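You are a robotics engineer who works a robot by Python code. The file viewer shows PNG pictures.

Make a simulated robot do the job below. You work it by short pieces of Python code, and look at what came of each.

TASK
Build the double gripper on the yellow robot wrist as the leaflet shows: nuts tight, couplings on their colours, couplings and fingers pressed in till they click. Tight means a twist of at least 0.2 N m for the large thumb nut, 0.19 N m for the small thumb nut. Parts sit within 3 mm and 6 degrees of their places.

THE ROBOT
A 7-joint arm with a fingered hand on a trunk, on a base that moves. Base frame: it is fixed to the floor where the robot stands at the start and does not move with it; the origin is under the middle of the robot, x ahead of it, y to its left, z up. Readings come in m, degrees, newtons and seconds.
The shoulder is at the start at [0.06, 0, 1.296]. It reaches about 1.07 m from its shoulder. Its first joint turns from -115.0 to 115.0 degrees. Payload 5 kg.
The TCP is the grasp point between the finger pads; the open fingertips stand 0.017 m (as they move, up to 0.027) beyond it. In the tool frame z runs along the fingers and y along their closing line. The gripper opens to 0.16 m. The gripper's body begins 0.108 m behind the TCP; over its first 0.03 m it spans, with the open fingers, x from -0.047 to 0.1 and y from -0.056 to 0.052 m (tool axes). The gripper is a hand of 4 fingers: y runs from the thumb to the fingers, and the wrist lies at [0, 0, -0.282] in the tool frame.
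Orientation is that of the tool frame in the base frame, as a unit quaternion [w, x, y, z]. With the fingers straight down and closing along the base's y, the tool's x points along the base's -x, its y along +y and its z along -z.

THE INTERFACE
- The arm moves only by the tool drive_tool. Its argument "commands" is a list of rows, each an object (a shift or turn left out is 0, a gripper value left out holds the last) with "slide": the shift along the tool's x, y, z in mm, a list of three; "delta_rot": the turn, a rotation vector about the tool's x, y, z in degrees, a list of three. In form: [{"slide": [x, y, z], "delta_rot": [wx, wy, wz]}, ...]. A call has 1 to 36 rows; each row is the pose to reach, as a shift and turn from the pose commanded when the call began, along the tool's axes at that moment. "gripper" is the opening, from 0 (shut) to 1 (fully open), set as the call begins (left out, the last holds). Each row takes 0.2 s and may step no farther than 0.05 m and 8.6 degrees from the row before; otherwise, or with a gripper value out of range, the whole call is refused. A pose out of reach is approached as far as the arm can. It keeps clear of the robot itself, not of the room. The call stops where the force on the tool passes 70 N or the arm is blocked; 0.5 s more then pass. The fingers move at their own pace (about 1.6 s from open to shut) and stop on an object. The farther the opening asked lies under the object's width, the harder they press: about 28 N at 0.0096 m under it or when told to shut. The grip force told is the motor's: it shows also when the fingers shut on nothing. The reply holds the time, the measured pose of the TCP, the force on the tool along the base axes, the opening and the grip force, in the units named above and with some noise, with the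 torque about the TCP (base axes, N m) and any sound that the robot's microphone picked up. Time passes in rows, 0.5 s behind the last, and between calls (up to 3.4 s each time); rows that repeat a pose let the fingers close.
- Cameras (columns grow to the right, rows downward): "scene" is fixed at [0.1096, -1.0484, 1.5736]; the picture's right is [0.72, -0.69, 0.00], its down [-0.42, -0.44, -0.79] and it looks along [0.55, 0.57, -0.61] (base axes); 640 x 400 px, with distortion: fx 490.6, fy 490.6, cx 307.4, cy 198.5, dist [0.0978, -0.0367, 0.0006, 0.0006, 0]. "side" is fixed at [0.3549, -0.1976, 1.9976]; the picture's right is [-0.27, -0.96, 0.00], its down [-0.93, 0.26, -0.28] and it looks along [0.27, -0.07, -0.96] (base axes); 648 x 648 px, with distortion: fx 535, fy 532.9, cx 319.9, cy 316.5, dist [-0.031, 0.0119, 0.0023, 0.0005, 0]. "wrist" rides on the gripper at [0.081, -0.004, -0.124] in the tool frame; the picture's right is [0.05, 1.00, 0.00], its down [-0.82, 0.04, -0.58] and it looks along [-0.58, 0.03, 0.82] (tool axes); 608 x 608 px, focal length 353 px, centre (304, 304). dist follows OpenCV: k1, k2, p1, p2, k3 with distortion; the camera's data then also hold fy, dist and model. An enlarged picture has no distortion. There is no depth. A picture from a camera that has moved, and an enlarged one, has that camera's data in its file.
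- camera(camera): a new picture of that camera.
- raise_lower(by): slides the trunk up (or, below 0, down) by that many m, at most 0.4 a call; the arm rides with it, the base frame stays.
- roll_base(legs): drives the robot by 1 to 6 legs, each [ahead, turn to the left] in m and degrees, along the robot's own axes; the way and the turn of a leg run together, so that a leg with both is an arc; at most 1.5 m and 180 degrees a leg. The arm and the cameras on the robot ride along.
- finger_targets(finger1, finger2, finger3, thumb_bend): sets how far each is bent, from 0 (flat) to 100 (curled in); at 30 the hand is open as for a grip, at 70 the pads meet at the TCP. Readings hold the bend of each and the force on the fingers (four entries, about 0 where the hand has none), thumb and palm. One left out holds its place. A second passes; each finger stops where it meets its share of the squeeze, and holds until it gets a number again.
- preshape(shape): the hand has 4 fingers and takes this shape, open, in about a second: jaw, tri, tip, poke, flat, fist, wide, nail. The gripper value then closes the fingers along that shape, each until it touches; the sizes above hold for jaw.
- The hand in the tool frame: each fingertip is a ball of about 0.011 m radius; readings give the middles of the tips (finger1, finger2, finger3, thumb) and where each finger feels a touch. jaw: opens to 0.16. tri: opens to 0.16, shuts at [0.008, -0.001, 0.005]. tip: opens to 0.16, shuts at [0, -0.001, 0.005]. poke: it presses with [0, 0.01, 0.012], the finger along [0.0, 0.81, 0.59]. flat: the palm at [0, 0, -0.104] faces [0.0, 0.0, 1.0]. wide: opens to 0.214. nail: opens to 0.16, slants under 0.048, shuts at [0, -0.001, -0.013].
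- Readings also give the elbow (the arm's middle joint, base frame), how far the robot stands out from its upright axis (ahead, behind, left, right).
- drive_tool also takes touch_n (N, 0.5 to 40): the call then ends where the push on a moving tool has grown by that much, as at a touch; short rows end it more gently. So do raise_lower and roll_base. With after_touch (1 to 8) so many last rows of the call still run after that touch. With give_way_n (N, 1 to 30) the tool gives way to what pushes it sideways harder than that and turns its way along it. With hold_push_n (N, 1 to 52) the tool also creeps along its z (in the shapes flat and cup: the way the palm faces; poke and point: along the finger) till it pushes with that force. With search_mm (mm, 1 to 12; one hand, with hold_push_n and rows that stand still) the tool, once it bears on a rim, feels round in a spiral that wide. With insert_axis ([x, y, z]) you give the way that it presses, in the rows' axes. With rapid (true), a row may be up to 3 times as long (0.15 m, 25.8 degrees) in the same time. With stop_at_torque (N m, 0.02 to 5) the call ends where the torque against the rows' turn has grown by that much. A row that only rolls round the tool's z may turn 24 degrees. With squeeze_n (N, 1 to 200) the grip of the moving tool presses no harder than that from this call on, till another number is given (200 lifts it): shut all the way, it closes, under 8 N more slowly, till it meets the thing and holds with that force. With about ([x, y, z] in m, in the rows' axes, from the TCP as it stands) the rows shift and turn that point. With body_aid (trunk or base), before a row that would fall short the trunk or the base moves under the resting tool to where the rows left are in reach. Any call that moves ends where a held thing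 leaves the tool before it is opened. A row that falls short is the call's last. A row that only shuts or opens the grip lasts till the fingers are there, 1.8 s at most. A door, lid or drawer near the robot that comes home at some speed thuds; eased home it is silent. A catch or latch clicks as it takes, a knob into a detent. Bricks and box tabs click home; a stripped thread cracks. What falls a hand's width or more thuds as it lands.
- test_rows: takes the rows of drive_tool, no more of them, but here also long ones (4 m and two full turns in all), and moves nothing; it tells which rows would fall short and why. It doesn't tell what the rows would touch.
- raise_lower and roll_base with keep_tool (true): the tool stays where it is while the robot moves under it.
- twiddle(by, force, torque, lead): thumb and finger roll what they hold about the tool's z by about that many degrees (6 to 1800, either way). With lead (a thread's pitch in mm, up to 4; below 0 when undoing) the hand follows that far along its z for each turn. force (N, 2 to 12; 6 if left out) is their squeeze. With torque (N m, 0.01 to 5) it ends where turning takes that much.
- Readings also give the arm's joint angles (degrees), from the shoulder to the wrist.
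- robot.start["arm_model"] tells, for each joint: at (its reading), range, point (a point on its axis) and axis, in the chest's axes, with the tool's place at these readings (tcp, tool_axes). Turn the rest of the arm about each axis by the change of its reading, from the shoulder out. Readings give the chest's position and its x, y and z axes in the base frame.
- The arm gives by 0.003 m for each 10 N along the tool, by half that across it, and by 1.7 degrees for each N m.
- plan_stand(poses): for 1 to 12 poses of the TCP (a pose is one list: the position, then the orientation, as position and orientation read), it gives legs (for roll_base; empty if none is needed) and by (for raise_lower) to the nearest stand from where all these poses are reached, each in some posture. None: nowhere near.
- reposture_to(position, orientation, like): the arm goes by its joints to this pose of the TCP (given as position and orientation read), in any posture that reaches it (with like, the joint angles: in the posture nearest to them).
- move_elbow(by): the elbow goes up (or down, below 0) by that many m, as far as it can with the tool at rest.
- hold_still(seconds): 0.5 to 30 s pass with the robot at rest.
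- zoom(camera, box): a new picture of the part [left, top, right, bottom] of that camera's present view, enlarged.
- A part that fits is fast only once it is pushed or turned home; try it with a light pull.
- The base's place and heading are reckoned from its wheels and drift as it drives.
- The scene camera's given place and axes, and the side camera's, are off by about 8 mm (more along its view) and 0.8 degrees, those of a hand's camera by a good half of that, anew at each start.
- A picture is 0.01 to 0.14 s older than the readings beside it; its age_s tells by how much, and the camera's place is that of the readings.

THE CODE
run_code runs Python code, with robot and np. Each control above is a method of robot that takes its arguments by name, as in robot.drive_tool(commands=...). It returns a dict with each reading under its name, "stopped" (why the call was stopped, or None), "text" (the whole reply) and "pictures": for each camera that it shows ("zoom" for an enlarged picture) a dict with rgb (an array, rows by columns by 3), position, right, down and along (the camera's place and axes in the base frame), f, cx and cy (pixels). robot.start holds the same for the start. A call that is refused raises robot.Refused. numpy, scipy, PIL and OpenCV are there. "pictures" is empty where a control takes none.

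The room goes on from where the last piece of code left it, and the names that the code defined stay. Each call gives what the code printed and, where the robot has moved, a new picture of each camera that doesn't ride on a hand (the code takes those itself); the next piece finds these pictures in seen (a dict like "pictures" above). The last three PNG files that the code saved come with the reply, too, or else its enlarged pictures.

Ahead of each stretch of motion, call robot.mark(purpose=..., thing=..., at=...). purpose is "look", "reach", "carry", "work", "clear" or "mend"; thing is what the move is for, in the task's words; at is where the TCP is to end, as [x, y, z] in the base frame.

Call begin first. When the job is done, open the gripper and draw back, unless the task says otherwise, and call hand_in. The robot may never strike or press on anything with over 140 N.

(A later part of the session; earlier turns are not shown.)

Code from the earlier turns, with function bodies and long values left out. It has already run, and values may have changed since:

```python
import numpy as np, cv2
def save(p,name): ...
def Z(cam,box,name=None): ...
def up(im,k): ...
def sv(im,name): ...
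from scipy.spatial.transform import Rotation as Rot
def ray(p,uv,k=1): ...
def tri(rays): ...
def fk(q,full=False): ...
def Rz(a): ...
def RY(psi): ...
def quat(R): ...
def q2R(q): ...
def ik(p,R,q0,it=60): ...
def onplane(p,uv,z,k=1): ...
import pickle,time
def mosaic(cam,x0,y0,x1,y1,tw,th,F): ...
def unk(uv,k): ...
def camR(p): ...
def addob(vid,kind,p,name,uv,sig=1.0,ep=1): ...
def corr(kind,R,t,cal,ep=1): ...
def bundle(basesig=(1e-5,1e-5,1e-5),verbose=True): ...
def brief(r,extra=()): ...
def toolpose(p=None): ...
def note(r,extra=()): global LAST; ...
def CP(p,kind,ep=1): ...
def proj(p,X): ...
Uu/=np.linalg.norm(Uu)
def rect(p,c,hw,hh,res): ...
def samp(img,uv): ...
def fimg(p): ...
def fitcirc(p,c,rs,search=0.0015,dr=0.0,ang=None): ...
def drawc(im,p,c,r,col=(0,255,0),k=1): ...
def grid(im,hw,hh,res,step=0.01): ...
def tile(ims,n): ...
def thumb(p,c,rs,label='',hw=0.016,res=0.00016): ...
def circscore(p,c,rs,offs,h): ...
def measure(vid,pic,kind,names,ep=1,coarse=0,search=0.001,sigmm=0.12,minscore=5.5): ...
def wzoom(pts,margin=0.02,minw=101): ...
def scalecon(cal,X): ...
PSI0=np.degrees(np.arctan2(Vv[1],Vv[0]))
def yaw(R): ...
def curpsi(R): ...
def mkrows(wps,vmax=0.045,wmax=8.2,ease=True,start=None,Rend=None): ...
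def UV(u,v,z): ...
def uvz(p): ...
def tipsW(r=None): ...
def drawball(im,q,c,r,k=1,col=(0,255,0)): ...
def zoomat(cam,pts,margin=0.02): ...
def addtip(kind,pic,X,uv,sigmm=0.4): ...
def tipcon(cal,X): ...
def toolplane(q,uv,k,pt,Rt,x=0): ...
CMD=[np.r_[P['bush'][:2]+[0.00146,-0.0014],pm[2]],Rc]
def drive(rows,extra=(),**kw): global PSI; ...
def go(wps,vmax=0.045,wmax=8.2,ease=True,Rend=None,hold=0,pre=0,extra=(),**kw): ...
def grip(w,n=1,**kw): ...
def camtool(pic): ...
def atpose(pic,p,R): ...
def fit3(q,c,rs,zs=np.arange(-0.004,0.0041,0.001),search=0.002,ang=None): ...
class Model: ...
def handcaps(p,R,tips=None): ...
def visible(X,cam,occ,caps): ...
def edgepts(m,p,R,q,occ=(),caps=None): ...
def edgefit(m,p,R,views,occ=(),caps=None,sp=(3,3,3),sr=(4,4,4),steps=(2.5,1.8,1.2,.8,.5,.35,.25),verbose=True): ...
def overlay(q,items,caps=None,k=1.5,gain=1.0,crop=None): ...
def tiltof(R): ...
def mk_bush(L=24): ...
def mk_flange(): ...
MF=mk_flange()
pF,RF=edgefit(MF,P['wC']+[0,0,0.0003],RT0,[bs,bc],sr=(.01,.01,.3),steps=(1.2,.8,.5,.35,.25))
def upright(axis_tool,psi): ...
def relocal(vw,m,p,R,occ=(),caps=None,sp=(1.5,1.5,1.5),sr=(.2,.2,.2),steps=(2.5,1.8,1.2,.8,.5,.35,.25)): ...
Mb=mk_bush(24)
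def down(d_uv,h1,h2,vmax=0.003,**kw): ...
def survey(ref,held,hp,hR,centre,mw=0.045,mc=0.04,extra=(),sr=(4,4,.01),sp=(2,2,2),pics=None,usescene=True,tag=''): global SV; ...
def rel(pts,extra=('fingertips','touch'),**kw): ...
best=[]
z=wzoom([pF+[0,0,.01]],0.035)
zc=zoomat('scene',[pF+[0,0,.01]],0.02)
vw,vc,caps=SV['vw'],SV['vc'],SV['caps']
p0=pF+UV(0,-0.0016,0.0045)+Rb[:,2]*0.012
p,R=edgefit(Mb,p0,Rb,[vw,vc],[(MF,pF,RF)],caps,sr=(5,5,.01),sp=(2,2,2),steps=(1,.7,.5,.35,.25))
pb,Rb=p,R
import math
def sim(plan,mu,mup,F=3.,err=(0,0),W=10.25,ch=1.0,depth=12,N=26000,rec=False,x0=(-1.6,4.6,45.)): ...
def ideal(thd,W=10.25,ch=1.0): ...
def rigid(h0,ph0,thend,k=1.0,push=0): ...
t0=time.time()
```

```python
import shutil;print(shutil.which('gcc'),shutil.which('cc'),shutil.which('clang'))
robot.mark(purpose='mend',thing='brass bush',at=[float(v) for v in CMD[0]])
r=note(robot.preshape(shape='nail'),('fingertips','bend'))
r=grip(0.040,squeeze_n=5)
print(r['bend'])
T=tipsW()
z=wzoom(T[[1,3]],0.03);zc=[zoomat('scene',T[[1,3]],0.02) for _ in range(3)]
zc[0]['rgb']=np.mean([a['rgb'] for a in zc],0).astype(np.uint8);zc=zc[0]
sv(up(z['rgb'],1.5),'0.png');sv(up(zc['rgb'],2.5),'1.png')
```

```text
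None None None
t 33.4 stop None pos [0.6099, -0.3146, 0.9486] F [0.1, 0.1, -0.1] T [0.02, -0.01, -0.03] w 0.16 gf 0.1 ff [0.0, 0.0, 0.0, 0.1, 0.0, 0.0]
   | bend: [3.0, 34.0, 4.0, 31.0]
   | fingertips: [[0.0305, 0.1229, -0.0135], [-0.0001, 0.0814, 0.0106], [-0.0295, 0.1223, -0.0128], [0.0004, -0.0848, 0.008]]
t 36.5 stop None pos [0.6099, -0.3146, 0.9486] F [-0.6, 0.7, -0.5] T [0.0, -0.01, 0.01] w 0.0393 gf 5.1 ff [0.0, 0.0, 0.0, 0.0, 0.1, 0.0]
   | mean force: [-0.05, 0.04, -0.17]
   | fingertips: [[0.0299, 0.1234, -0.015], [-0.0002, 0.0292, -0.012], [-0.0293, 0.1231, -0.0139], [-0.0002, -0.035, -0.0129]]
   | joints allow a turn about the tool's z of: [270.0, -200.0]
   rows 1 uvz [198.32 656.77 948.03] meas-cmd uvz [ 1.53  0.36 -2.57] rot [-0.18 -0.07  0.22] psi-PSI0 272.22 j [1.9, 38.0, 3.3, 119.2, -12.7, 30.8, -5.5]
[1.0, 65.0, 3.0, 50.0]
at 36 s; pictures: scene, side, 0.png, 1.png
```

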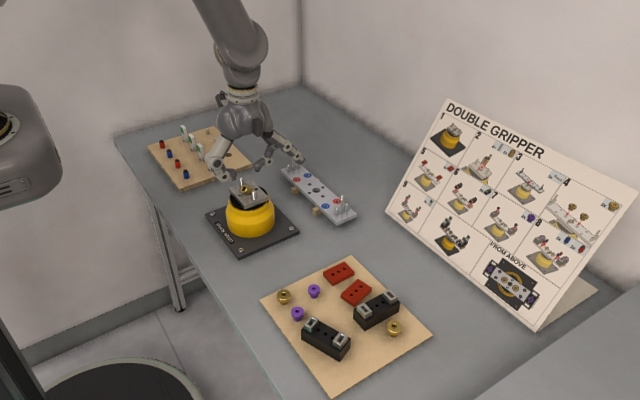

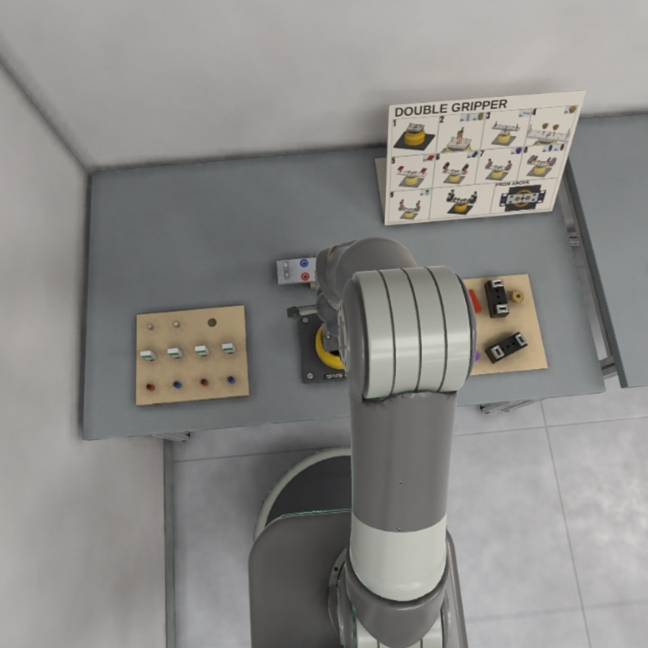

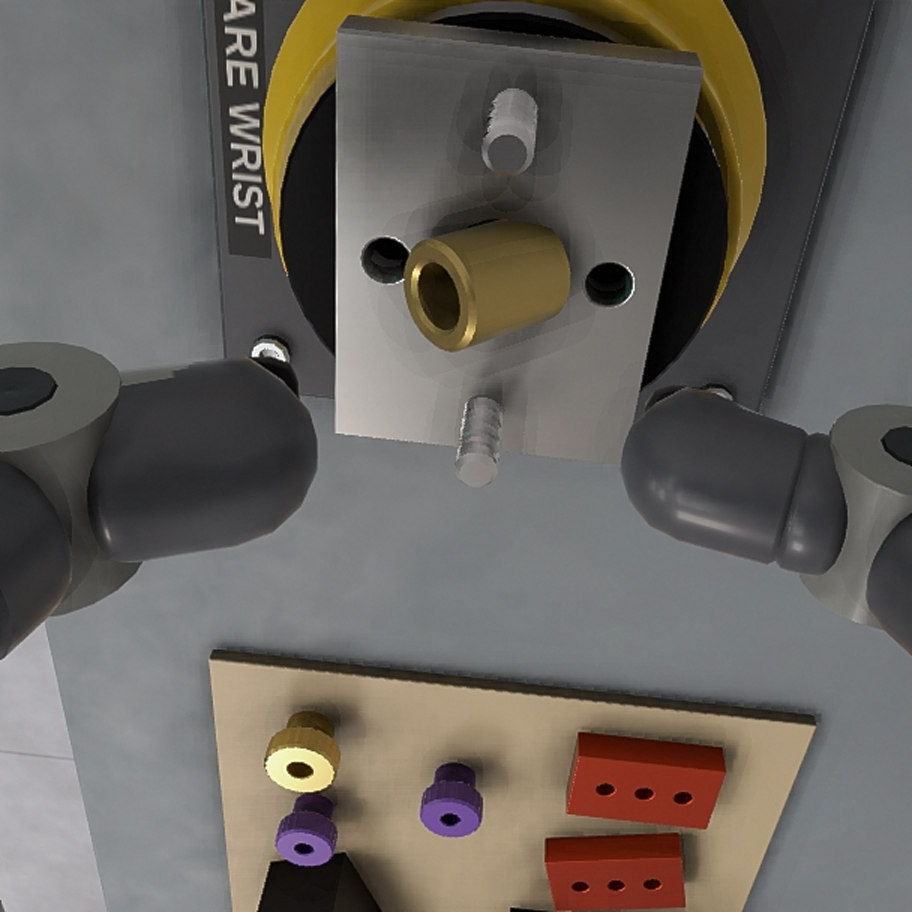

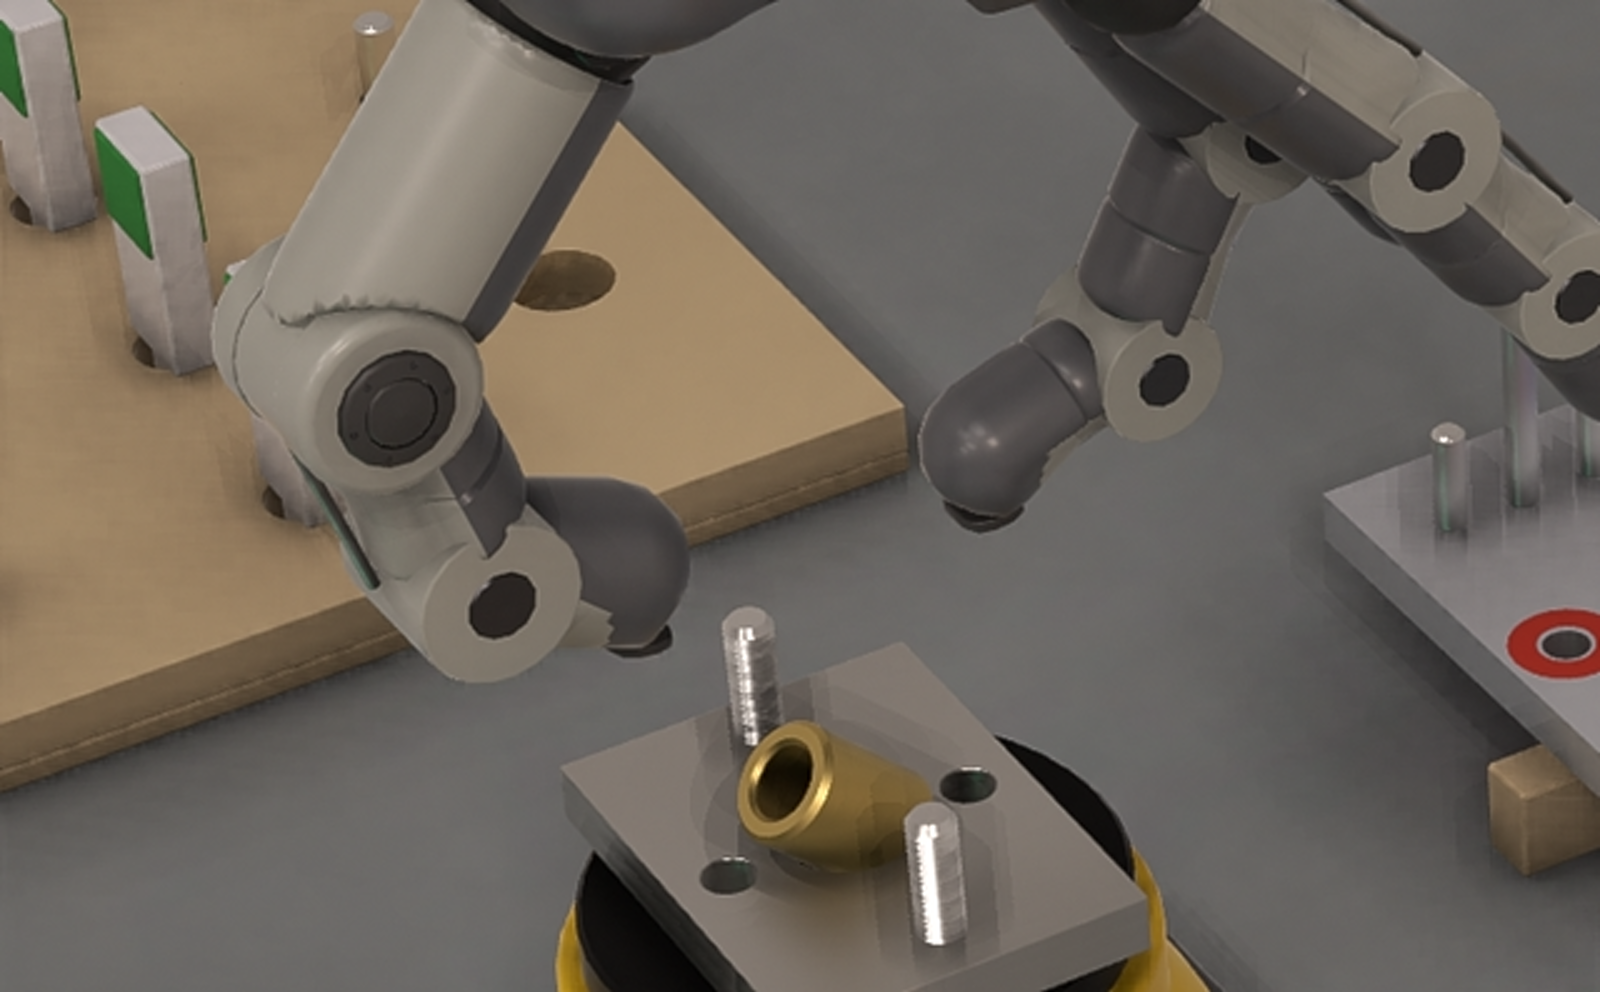

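```python
pt2,Rt2,_,_=survey((MF,pF,RF),None,None,None,pF,pics=(z,zc),extra=[(Mb,pb,Rb)])
vw,vc=SV['vw'],SV['vc']
def sideview(q,p,R,x=0,y0=-.07,y1=.07,z0=-.035,z1=.012,res=0.0001):
    Y=np.arange(y0,y1,res);Zz=np.arange(z0,z1,res);X=p+R[:,0]*x+Y[None,:,None]*R[:,1]+Zz[:,None,None]*R[:,2]
    uv=proj(q,X).astype(np.float32);im=np.clip(cv2.remap(q['rgb'],uv[...,0],uv[...,1],cv2.INTER_CUBIC)*1.6,0,255).astype(np.uint8)
    for y in np.arange(np.ceil(y0*100)/100,y1,.01):
        for zz in np.arange(np.ceil(z0*200)/200,z1,.005):
            c=(int((y-y0)/res),int((zz-z0)/res));cv2.drawMarker(im,c,(255,255,0),0,7,1)
        cv2.putText(im,str(int(round(y*1000))),(int((y-y0)/res)+3,12),0,.45,(255,255,0),1)
    for zz in np.arange(np.ceil(z0*200)/200,z1,.005):cv2.putText(im,str(int(round(zz*1000))),(6,int((zz-z0)/res)+4),0,.45,(255,255,0),1)
    return im
z2=[wzoom(T[[i]]+[0,0,-.005],0.022) for i in(3,1)]
sv(np.vstack([sideview(vw,pt2,Rt2),sideview(vc,pt2,Rt2)]),'0.png')
sv(np.clip(np.hstack([a['rgb'] for a in z2])*1.6,0,255).astype(np.uint8),'1.png')
for n,a,b in [('thumb nail',(297,378),(671,636)),('finger nail',(645,405),(950,515))]:
    x,e=tri([ray(vw,a,1.5),ray(vc,b,2.5)]);print(n,Rt2.T@(x-pt2)*1000,np.array(e)*1000)
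for n,a,b in [('th dist',(15,390),(502,604)),('f dist',(915,445),(1164,380))]:
    o1,d1=ray(vw,a,1.5);o2,d2=ray(vc,b,2.5)
    x,e=tri([(Rt2.T@(o1-pt2),Rt2.T@d1),(Rt2.T@(o2-pt2)*[-1,1,1],Rt2.T@d2*[-1,1,1])]);print(n,x*1000,np.array(e)*1000)
```

```text
fit d [-0.36  0.07  0.76] [-0.07  0.14  0.04] sd [0.07 0.03 0.16] [0.12 0.13 0.06] n [479] inl 0.7
   tool - cmd [ 0.36  0.35 -1.36] - reading [ 0.13 -0.61  0.64] rot [-0.11 -0.21  0.18]
thumb nail [  0.1536 -26.3505   4.9746] [1.2372 1.2372]
finger nail [ 1.3432 23.2967  0.853 ] [0.0997 0.0997]
th dist [ 11.738  -57.4042 -18.3968] [0.1723 0.1723]
f dist [  9.3429  54.3407 -18.5073] [0.119 0.119]
at 36 s; pictures: 0.png, 1.png
```

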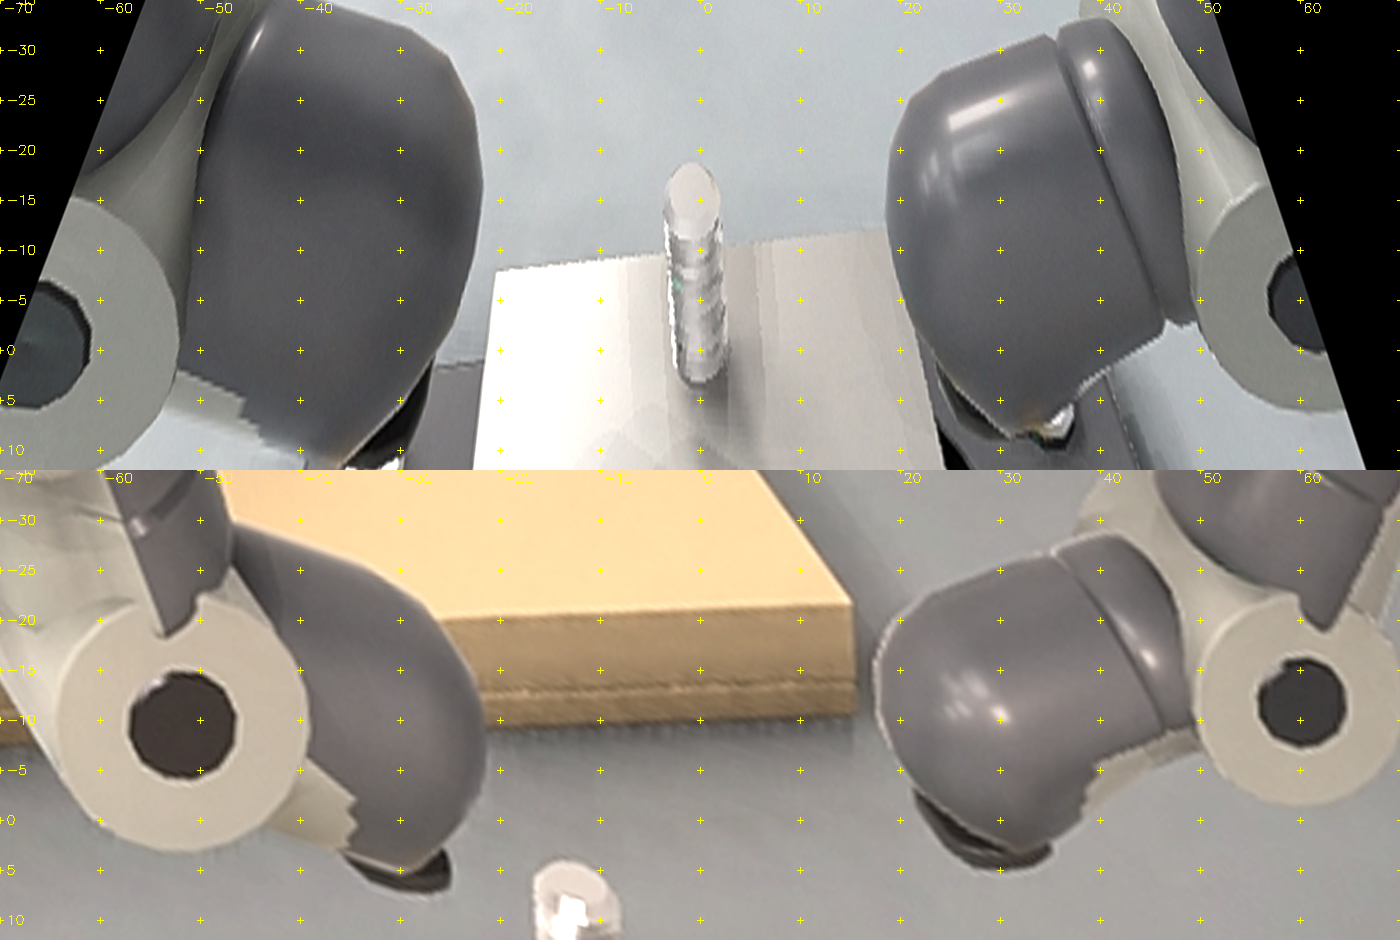

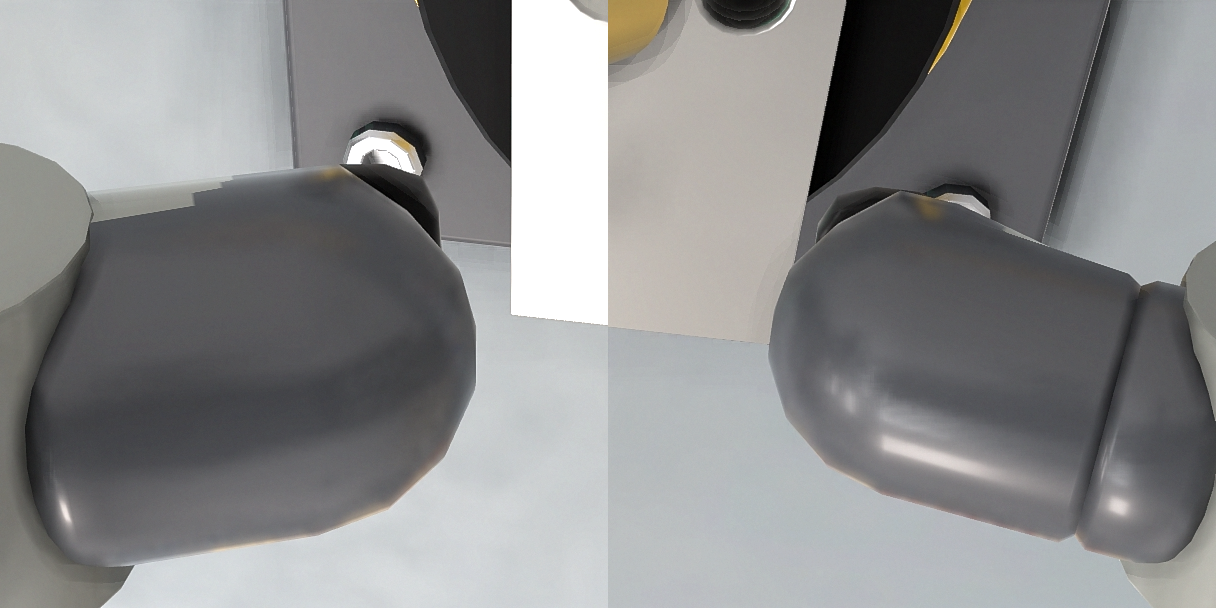

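```python
src=r'''
def vsim(K,G,sc,N=9000,rec=False):
    """K[n,k,3]: keyframes of TCP (v,z,tilt cw deg), G[n,k] opening; sc: dict of arrays"""
    n=len(K);W=10.25;ch=1.0;depth=12.;f=np.float32
    x=np.full(n,-1.5,f);zz=np.full(n,4.4,f);th=np.full(n,np.radians(45.),f);kw=25.;kp=3.5
    mu,mup,mun=sc['mu'],sc['mup'],sc['mun'];FT={};OLD={};dx=dz=dt=0;fmax=np.zeros(n);clear=np.full(n,99.);H=[];NS=1500
    for it in range(N+NS):
        s_=min(it/N,1)*(K.shape[1]-1);i=min(int(s_),K.shape[1]-2);w=s_-i
        k=K[:,i]*(1-w)+K[:,i+1]*w;g=G[:,i]*(1-w)+G[:,i+1]*w+sc['dg']
        if it==N: before=(x.copy(),zz.copy(),np.degrees(th))
        if it>N: g=g+(it-N)*0.02
        hv=k[:,0]+sc['ev'];hz=k[:,1]+sc['ez'];ph=np.radians(k[:,2]);cy,sy=np.cos(ph),-np.sin(ph)
        c,s=np.cos(th),np.sin(th);Fs=[np.zeros(n),np.full(n,-0.4),np.zeros(n)]
        def app(key,px,pz,nx,nz,pen,kk,m,ox=0,oz=0,kt=None):
            fn=kk*np.maximum(pen,0);o=OLD.get(key,(ox,oz));OLD[key]=(ox,oz)
            rx=dx-dt*(pz-zz)-(ox-o[0]);rz=dz+dt*(px-x)-(oz-o[1])
            ft=np.clip(FT.get(key,0)-(kt or kk)*(rz*nx-rx*nz),-m*fn,m*fn);FT[key]=ft
            a=fn*nx-ft*nz;b=fn*nz+ft*nx;Fs[0]+=a;Fs[1]+=b;Fs[2]+=(px-x)*b-(pz-zz)*a;return fn
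        def boxc(px,pz,r):
            b=(px-x)*c+(pz-zz)*s;a=(pz-zz)*c-(px-x)*s;cb=np.clip(b,-10,10);ca=np.clip(a,-12,12);d=np.hypot(b-cb,a-ca);o=d>1e-6;d1=np.maximum(d,1e-6)
            eb=10-np.abs(b);ea=12-np.abs(a);sb=eb<ea
            nb=np.where(o,(cb-b)/d1,-np.sign(b)*sb);na=np.where(o,(ca-a)/d1,-np.sign(a)*~sb);pen=np.where(o,r-d,r+np.minimum(ea,eb))
            return x+cb*c-ca*s,zz+cb*s+ca*c,nb*c-na*s,nb*s+na*c,pen
        for j,(px,pz) in enumerate([(-W,-ch),(-W-ch,0),(W,-ch),(W+ch,0)]): app(j,*boxc(px,pz,0.05),kw,mu)
        for j,(b,a) in enumerate([(-10,-12),(10,-12),(-10,12)]):
            px=x+b*c-a*s;pz=zz+b*s+a*c;sg=np.sign(px);o1=np.abs(px)-W;o2=(np.abs(px)-W-ch-pz)*.7071;o3=-pz;m=np.minimum(np.minimum(o1,o2),o3)
            fl=-depth-pz>m;a1=(m==o1)&~fl;a2=(m==o2)&~fl&~a1
            app(10+j,px,pz,np.where(a1,-sg,np.where(a2,-sg*.7071,0)),np.where(a1,0,np.where(a2,.7071,1)),np.maximum(m,-depth-pz),kw,mu)
        yt=-g/2-2-sc['rt'];yf=g/2-1.5+sc['rf']
        bl=[(yt,12.2,sc['rt'],0),(yf,11.5,sc['rf'],0),(yt+sc['nty']-.7,12.2-sc['ntz'],.7,1),(yt+sc['nty']-2.2,12.6-sc['ntz'],.7,1),(yt+sc['nty']-3.7,13-sc['ntz'],.7,1),(yf-sc['nfy']+.7,11.5-sc['nfz'],.7,1),(yf-sc['nfy']+2.4,11.9-sc['nfz'],.7,1)]
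        for j,(y,up_,r,nail) in enumerate(bl):
            px=hv+y*cy-up_*sy;pz=hz+y*sy+up_*cy
            fn=app(30+j,*boxc(px,pz,r),6. if nail else kp,mun if nail else mup,px,pz,8.);fmax=np.maximum(fmax,fn)
            if it<=N and it>N/K.shape[1] and it%50==0: clear=np.minimum(clear,pz-r)
        dx=np.clip(Fs[0]*0.011,-.03,.03);dz=np.clip(Fs[1]*0.011,-.03,.03);dt=np.clip(Fs[2]*0.011/200,-.002,.002);x=x+dx;zz=zz+dz;th=th+dt
        if rec and it%(N//12)==0:H.append(np.array([x,zz,np.degrees(th),fmax]))
    return dict(x=x,z=zz,th=np.degrees(th),fmax=fmax,clear=clear,before=before,H=np.array(H))
def scen(n,rng):
    U=lambda a,b:rng.uniform(a,b,n)
    return dict(mu=U(.15,.8),mup=U(.7,1.4),mun=U(.2,1.),ev=U(-.8,.8),ez=U(-.7,.7),dg=U(-.8,.8),rt=U(12,13),rf=U(10,11),nty=U(8,10),ntz=U(13.3,15.5),nfy=U(5.5,7.5),nfz=U(10.5,12.5))
'''
exec(src)
def rigidK(h0,ph0,g,thend=3,lift=2.5,kk=1.0):
    K=[[h0[0],h0[1],ph0],[h0[0],h0[1],ph0]];G=[g+9,g];c0=ideal(45)
    for j,t in enumerate(np.linspace(45,thend,5)):
        d=math.radians(45-t);r=np.array(h0)+[0,lift]-c0;c=ideal(max(t,8))
        K.append([c[0]+r[0]*math.cos(d)+r[1]*math.sin(d),c[1]-r[0]*math.sin(d)+r[1]*math.cos(d),ph0+kk*(45-t)]);G.append(g)
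    return np.array(K),np.array(G,float)
rng=np.random.default_rng(0);ns=24;sc0=scen(ns,rng)
cands=[(h,ph,g,lf) for h in[(-3,6),(-2,6),(-1,6),(0,6)] for ph in(-6,) for g in(12,14,16,18) for lf in(2,3.5)]
KK=[rigidK(h,ph,g,3,lf) for h,ph,g,lf in cands]
K=np.repeat(np.array([a for a,b in KK]),ns,0);G=np.repeat(np.array([b for a,b in KK]),ns,0);sc={k:np.tile(v,len(cands)) for k,v in sc0.items()}
t0=time.time();o=vsim(K,G,sc,N=7000);print(time.time()-t0)
for j,cn in enumerate(cands):
    s=slice(j*ns,(j+1)*ns);print(cn,'ok',np.mean((np.abs(o['th'][s])<13)&(np.abs(o['x'][s])<3)).round(2),'th before',np.percentile(o['before'][2][s],[10,50,90]).round(0),'fmax',np.median(o['fmax'][s]).round(1),'clear',o['clear'][s].min().round(1))
```

```text
21.247466325759888
((-3, 6), -6, 12, 2) ok 1.0 th before [1. 4. 8.] fmax 17.4 clear 0.1
((-3, 6), -6, 12, 3.5) ok 0.96 th before [-2.  1.  5.] fmax 16.9 clear 0.1
((-3, 6), -6, 14, 2) ok 0.96 th before [ 3.  5. 12.] fmax 12.5 clear -0.0
((-3, 6), -6, 14, 3.5) ok 0.79 th before [-1.  4. 22.] fmax 12.5 clear -0.0
((-3, 6), -6, 16, 2) ok 0.46 th before [ 4. 18. 39.] fmax 8.3 clear -0.1
((-3, 6), -6, 16, 3.5) ok 0.12 th before [ 9. 32. 42.] fmax 8.3 clear -0.1
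((-3, 6), -6, 18, 2) ok 0.0 th before [33. 39. 44.] fmax 5.2 clear -0.2
((-3, 6), -6, 18, 3.5) ok 0.0 th before [39. 43. 45.] fmax 4.8 clear -0.2
((-2, 6), -6, 12, 2) ok 1.0 th before [-0.  2.  5.] fmax 14.1 clear 0.1
((-2, 6), -6, 12, 3.5) ok 1.0 th before [-3. -1.  4.] fmax 13.8 clear 0.1
((-2, 6), -6, 14, 2) ok 0.92 th before [1. 3. 7.] fmax 9.9 clear -0.0
((-2, 6), -6, 14, 3.5) ok 0.75 th before [-4.  2. 21.] fmax 9.8 clear -0.0
((-2, 6), -6, 16, 2) ok 0.5 th before [ 2. 10. 36.] fmax 5.5 clear -0.2
((-2, 6), -6, 16, 3.5) ok 0.21 th before [ 3. 35. 43.] fmax 5.8 clear -0.1
((-2, 6), -6, 18, 2) ok 0.0 th before [32. 38. 43.] fmax 3.7 clear -0.8
((-2, 6), -6, 18, 3.5) ok 0.0 th before [39. 42. 45.] fmax 1.8 clear -0.2
((-1, 6), -6, 12, 2) ok 1.0 th before [-3. -1.  4.] fmax 13.0 clear 0.1
((-1, 6), -6, 12, 3.5) ok 0.96 th before [-6. -2.  3.] fmax 12.9 clear 0.1
((-1, 6), -6, 14, 2) ok 0.83 th before [-2.  3.  4.] fmax 8.1 clear -0.3
((-1, 6), -6, 14, 3.5) ok 0.67 th before [-5.  1.  7.] fmax 8.1 clear -0.0
((-1, 6), -6, 16, 2) ok 0.42 th before [ 1.  8. 35.] fmax 5.1 clear -0.9
((-1, 6), -6, 16, 3.5) ok 0.25 th before [-2. 23. 43.] fmax 4.4 clear -0.1
((-1, 6), -6, 18, 2) ok 0.0 th before [31. 38. 42.] fmax 2.2 clear -1.4
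((-1, 6), -6, 18, 3.5) ok 0.0 th before [39. 42. 45.] fmax 1.0 clear -0.3
((0, 6), -6, 12, 2) ok 0.88 th before [-6. -2.  3.] fmax 12.3 clear -0.4
((0, 6), -6, 12, 3.5) ok 0.83 th before [-13.  -4.   2.] fmax 12.0 clear 0.1
((0, 6), -6, 14, 2) ok 0.58 th before [-23.   0.   6.] fmax 8.9 clear -0.9
((0, 6), -6, 14, 3.5) ok 0.58 th before [-9.  1.  6.] fmax 8.4 clear -0.0
((0, 6), -6, 16, 2) ok 0.21 th before [-16.   8.  25.] fmax 8.7 clear -1.5
((0, 6), -6, 16, 3.5) ok 0.25 th before [ 0.  9. 42.] fmax 5.1 clear -0.4
((0, 6), -6, 18, 2) ok 0.04 th before [ 2. 37. 42.] fmax 2.7 clear -2.1
((0, 6), -6, 18, 3.5) ok 0.0 th before [21. 43. 45.] fmax 2.0 clear -1.0
at 36 s; pictures: none, as the robot has not moved
```

```python
src2=src.replace("        if it==N: before","        g=g+gx\n        if it==N: before").replace("H=[];NS=1500","H=[];NS=1200;gx=np.zeros(n)")
src2=src2.replace("        for j,(y,up_,r,nail) in enumerate(bl):","        f0=Fs[0].copy();f1=Fs[1].copy();sq=0\n        for j,(y,up_,r,nail) in enumerate(bl):")
src2=src2.replace("fmax=np.maximum(fmax,fn)\n","fmax=np.maximum(fmax,fn);sq=sq+(1 if j in(0,2,3,4) else -1)*((Fs[0]-f0)*cy+(Fs[1]-f1)*sy)/2;f0=Fs[0].copy();f1=Fs[1].copy()\n            if j==1 and it%50==0 and it<=N:\n                ex=25*cy-7*sy;ez=25*sy+7*cy;tt=np.clip(((30-px)*ex-pz*ez)/674,0,1);clear=np.minimum(clear,np.hypot(px+tt*ex-30,pz+tt*ez)-10)\n")
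src2=src2.replace("        dx=np.clip(Fs[0]","        gx=np.maximum(0,gx+np.clip(0.004*(sq-sc['F']),-.01,.03))\n        dx=np.clip(Fs[0]")
exec(src2)
def build(x):
    K,G=rigidK((x[0],x[1]),x[2],x[3],x[4],x[5]);K[3:,:]+=np.array([x[6:9]*f+x[9:12]*4*f*(1-f) for f in(.25,.5,.75,1)]);return K,G
m=np.r_[-2.5,6.5,-8,11,7,2.2,np.zeros(6)];sd=np.r_[.8,.6,3,1.2,3,.7,1,1,3,.7,.7,2]
t0=time.time()
for gen in range(4):
    ns=20;nc=50;sc0=scen(ns,rng);sc0['F']=rng.uniform(4,7,ns);Xs=m+sd*rng.standard_normal((nc,12));Xs[0]=m
    KK=[build(x) for x in Xs];K=np.repeat(np.array([a for a,b in KK]),ns,0);G=np.repeat(np.array([b for a,b in KK]),ns,0);sc={k:np.tile(v,nc) for k,v in sc0.items()}
    o=vsim(K,G,sc,N=6500);ok=((np.abs(o['th'])<12)&(np.abs(o['x'])<3)&(o['z']<11)).reshape(nc,ns).mean(1)
    cl=o['clear'].reshape(nc,ns);fm=o['fmax'].reshape(nc,ns).mean(1);tb=np.abs(o['before'][2]-4).reshape(nc,ns).clip(0,20).mean(1)
    J=ok-0.15*np.maximum(0,0.3-cl).mean(1)-0.01*fm-0.01*tb-0.004*np.maximum(0,K[::ns,-1,2]-28)
    el=np.argsort(-J)[:10];print(gen,'mean ok',ok[0],'best',ok[el].round(2),fm[el].mean().round(1),cl[el].min().round(1),round(time.time()-t0));m=Xs[el].mean(0);sd=0.5*sd+0.5*Xs[el].std(0)
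print(m.round(2));print(build(m))
```

```text
0 mean ok 0.95 best [1.   1.   0.95 0.95 0.95 0.95 0.9  0.95 0.9  0.9 ] 9.5 -0.6 23
1 mean ok 1.0 best [1.   1.   1.   1.   1.   1.   0.95 1.   0.95 0.95] 9.9 -0.3 46
2 mean ok 1.0 best [1.   1.   1.   1.   1.   0.95 1.   0.95 0.95 0.95] 8.3 -1.1 77
3 mean ok 1.0 best [1. 1. 1. 1. 1. 1. 1. 1. 1. 1.] 8.0 -0.5 101
[ -2.05   7.17 -11.11   9.55   5.85   2.36  -0.44   0.89   1.     0.11  -0.39   1.76]
(array([[ -2.0496,   7.1698, -11.1141],
       [ -2.0496,   7.1698, -11.1141],
       [ -2.0496,   9.5325, -11.1141],
       [ -2.0866,  10.2981,   0.2419],
       [ -1.7524,  11.8027,  10.7204],
       [ -0.8528,  14.0596,  20.3213],
       [  0.7765,  14.5642,  29.0447]]), array([18.554,  9.554,  9.554,  9.554,  9.554,  9.554,  9.554]))
at 36 s; pictures: none, as the robot has not moved
```

```python
CMD[0]=CMD[0]+UV(0.1,0.2,-1.2)/1000
def RP(ph): return Rot.from_rotvec(-Uu*np.radians(ph)).as_matrix()@RY(PSI0+270)
def posrows(poses):
    p0,R0=CMD
    return [dict(slide=(R0.T@(p-p0)*1000).round(3).tolist(),delta_rot=np.degrees(Rot.from_matrix(R0.T@R).as_rotvec()).round(3).tolist()) for p,R in poses]
tg=pF+UV(-1.4,-2,14)/1000
robot.mark(purpose='mend',thing='brass bush',at=[float(v) for v in tg])
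c=CMD[0].copy();R0=CMD[1].copy();rv=Rot.from_matrix(RP(-11)@R0.T).as_rotvec()
poses=[(c+(tg-c)*a,Rot.from_rotvec(rv*b).as_matrix()@R0) for a,b in[(.08,.2),(.25,.5),(.5,.8),(.72,1),(.9,1),(1,1),(1,1)]]
r=drive(posrows(poses),('fingertips','touch'),gripper=0.029/0.16,squeeze_n=8)
def handcaps(p,R,tips=None):
    T=np.array(tips or LAST['fingertips']);caps=[];nail=T[3,2]<-0.006 and T[3,1]>-0.045
    for i,t in enumerate(T):
        if i==3:
            a=t+([0,-.0224,-.006] if nail else [0,-.011,-.021]);b=np.array([t[0],-.045+t[1]*.55-.012*nail,-.052]);c=np.array([0,-.04,-.115]);rr=(.0138,.0155,.018)
        elif t[1]<0.07: a=t+([0,.025,-.007] if nail else [0,.018,-.018]);b=np.array([t[0],.042+t[1]*.6+.008*nail,-.051]);c=np.array([t[0],.04,-.105]);rr=(.0115,.0125,.014)
        else: a=t+[0,-.004,-.025];b=np.array([t[0],.04+t[1]*.42,-.058]);c=np.array([t[0],.04,-.105]);rr=(.0115,.0125,.014)
        t=t+[-.001,0,.0007];caps+=[(t,a,rr[0]),(a,b,rr[1]),(b,c,rr[2])]
    caps.append((np.array([0,-.025,-.145]),np.array([0,.025,-.145]),.046))
    return [(p+R@a,p+R@b,r) for a,b,r in caps]
pt2,Rt2,_,_=survey((MF,pF,RF),None,None,None,pF+[0,0,.01],extra=[(Mb,pb,Rb)],mc=0.03)
print(uvz(pt2-pF)*1000)
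```

```text
t 38.4 stop None pos [0.6063, -0.3164, 0.9131] F [0.0, -1.4, -0.4] T [0.03, 0.04, 0.03] w 0.0284 gf 0.1 ff [0.0, 0.1, 0.0, 0.0, 0.0, 0.0]
   | fingertips: [[0.0294, 0.1249, -0.0147], [0.0004, 0.0239, -0.0114], [-0.0301, 0.1215, -0.012], [0.0006, -0.028, -0.0142]]
   | joints allow a turn about the tool's z of: [330.0, -320.0]
   rows 7 uvz [199.57 654.86 914.18] meas-cmd uvz [1.84 0.8  0.06] rot [-0.11 -0.34  0.08] psi-PSI0 270.15 j [-1.4, 39.3, -0.5, 130.3, -5.2, -0.6, 5.8]
   fit d [-0.12 -0.98 -0.47] [-0.1   0.07  0.07] sd [0.05 0.03 0.1 ] [0.09 0.08 0.04] n [395] inl 0.64
   tool - cmd [0.96 1.01 0.36] - reading [-0.76  0.9   1.38] rot [-0.01 -0.41  0.01]
[-0.4429 -0.9937 14.3582]
at 38 s; pictures: scene, side, 0.png, 1.png
```

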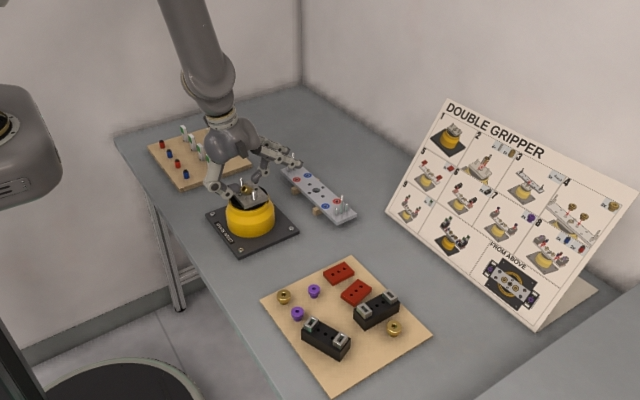

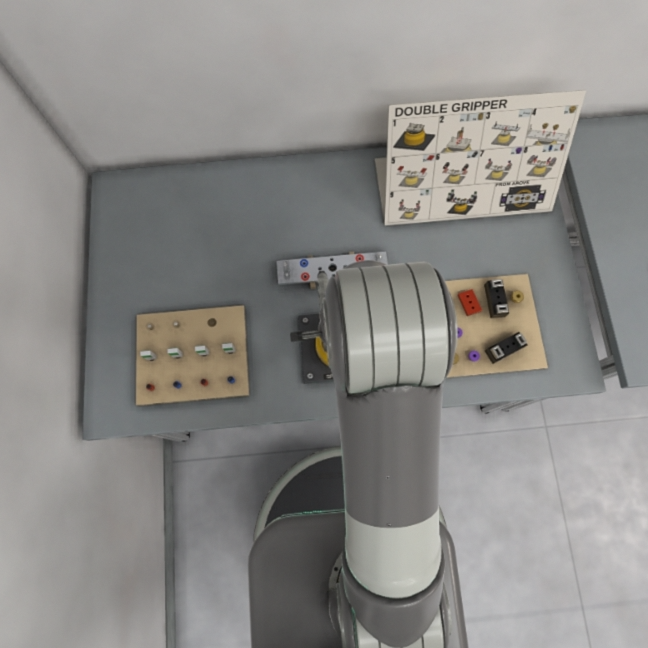

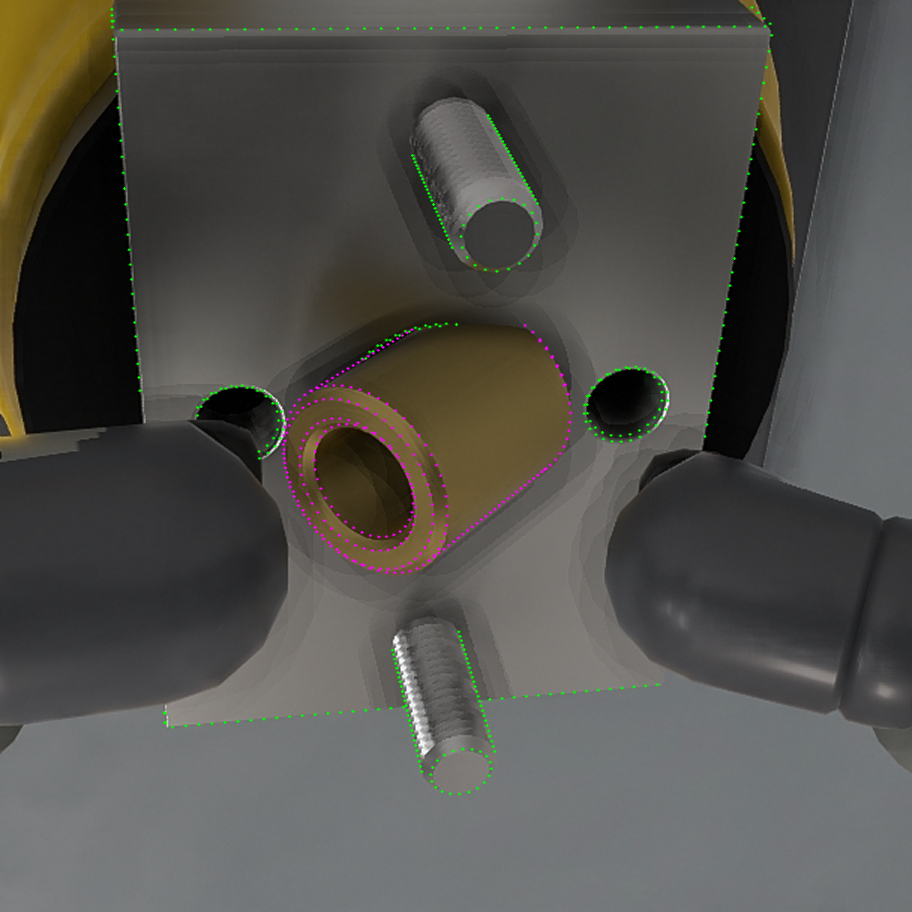

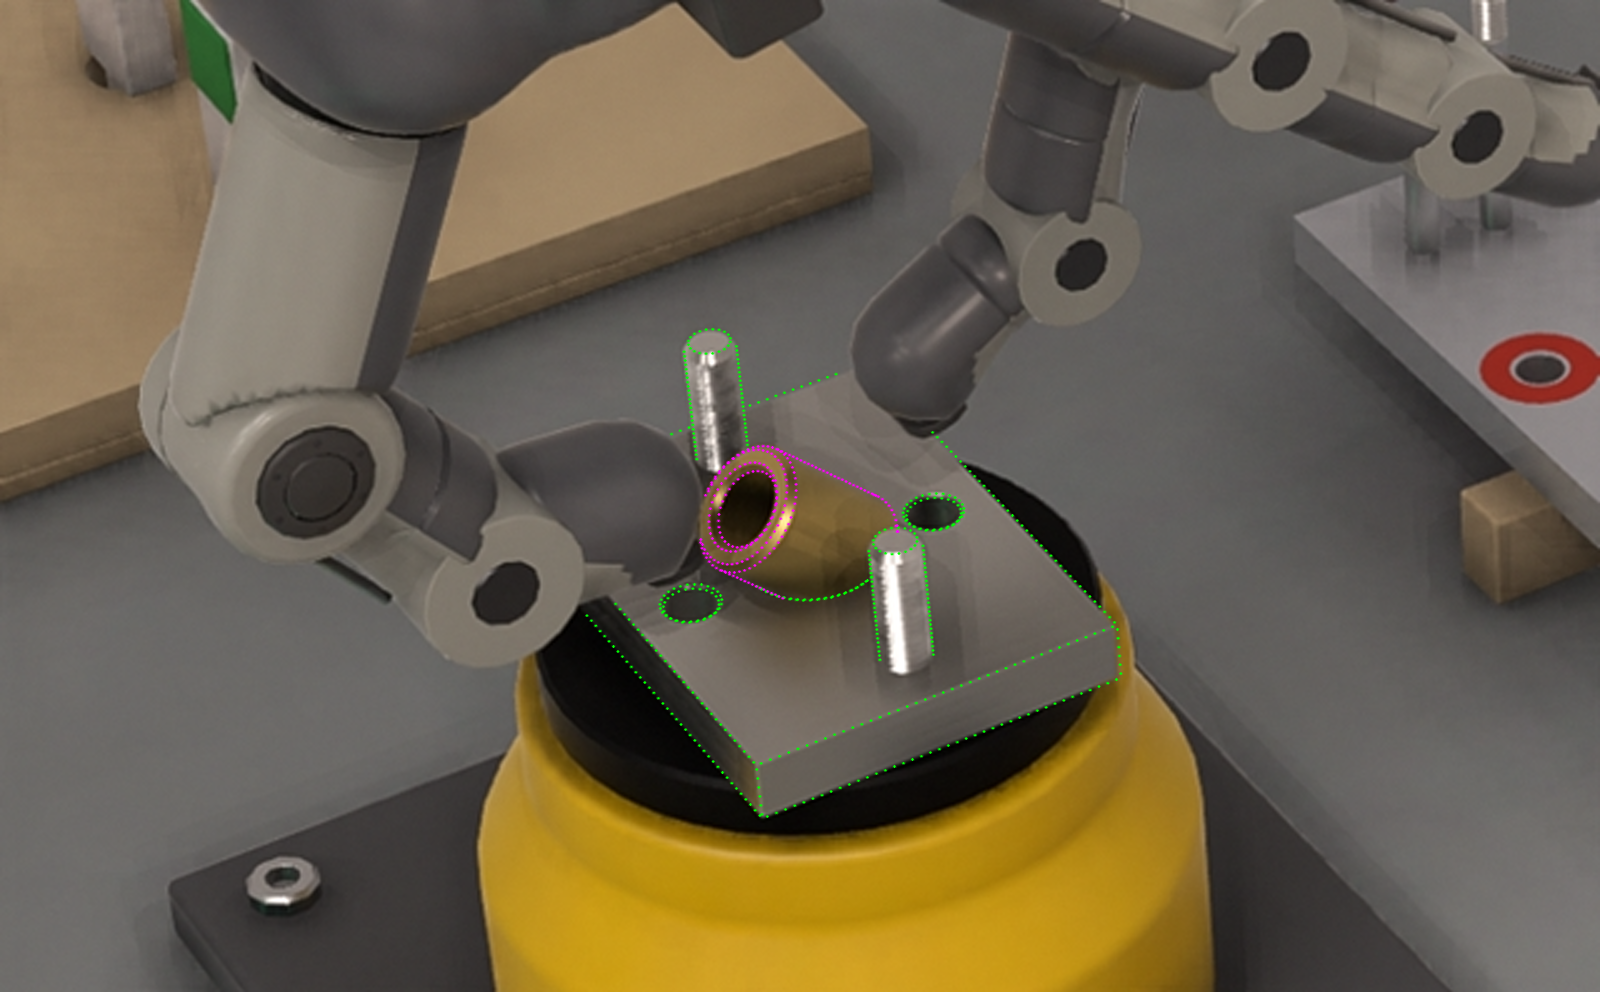

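```python
r=rel([(-.5,-.5,-1.5),(-.8,-.8,-3)]+[(-.8,-.8,-h) for h in np.arange(4,10.1,1)],touch_n=1.5)
pt2,Rt2,_,_=survey((MF,pF,RF),None,None,None,pF+[0,0,.01],extra=[(Mb,pb,Rb)],mc=0.03)
print(uvz(pt2-pF)*1000)
```

```text
t 40.5 stop None pos [0.6078, -0.3147, 0.903] F [-0.5, 0.0, 0.6] T [0.01, 0.03, 0.01] w 0.0284 gf 0.1 ff [0.0, 0.1, 0.0, 0.1, 0.0, 0.0]
   | fingertips: [[0.0294, 0.1249, -0.0147], [-0.0008, 0.0253, -0.0114], [-0.0301, 0.1215, -0.012], [0.0006, -0.028, -0.0142]]
   | joints allow a turn about the tool's z of: [260.0, -310.0]
   rows 9 uvz [195.94 653.94 904.85] meas-cmd uvz [-0.99  0.68  0.73] rot [-0.25 -0.3   0.03] psi-PSI0 270.09 j [-1.7, 40.8, -0.7, 129.9, -4.8, -1.9, 6.2]
   cmd moved [ -0.8  -0.8 -10. ] reading uvz [197.5 655.3 903. ]
   fit d [-0.11 -0.25 -1.16] [-0.2   0.09  0.01] sd [0.06 0.02 0.09] [0.08 0.08 0.04] n [375] inl 0.66
   tool - cmd [0.39 1.26 0.99] - reading [-0.18 -0.8   2.11] rot [-0.05 -0.39  0.02]
[-1.8133 -1.5378  4.9947]
at 40 s; pictures: scene, side, 0.png, 1.png
```

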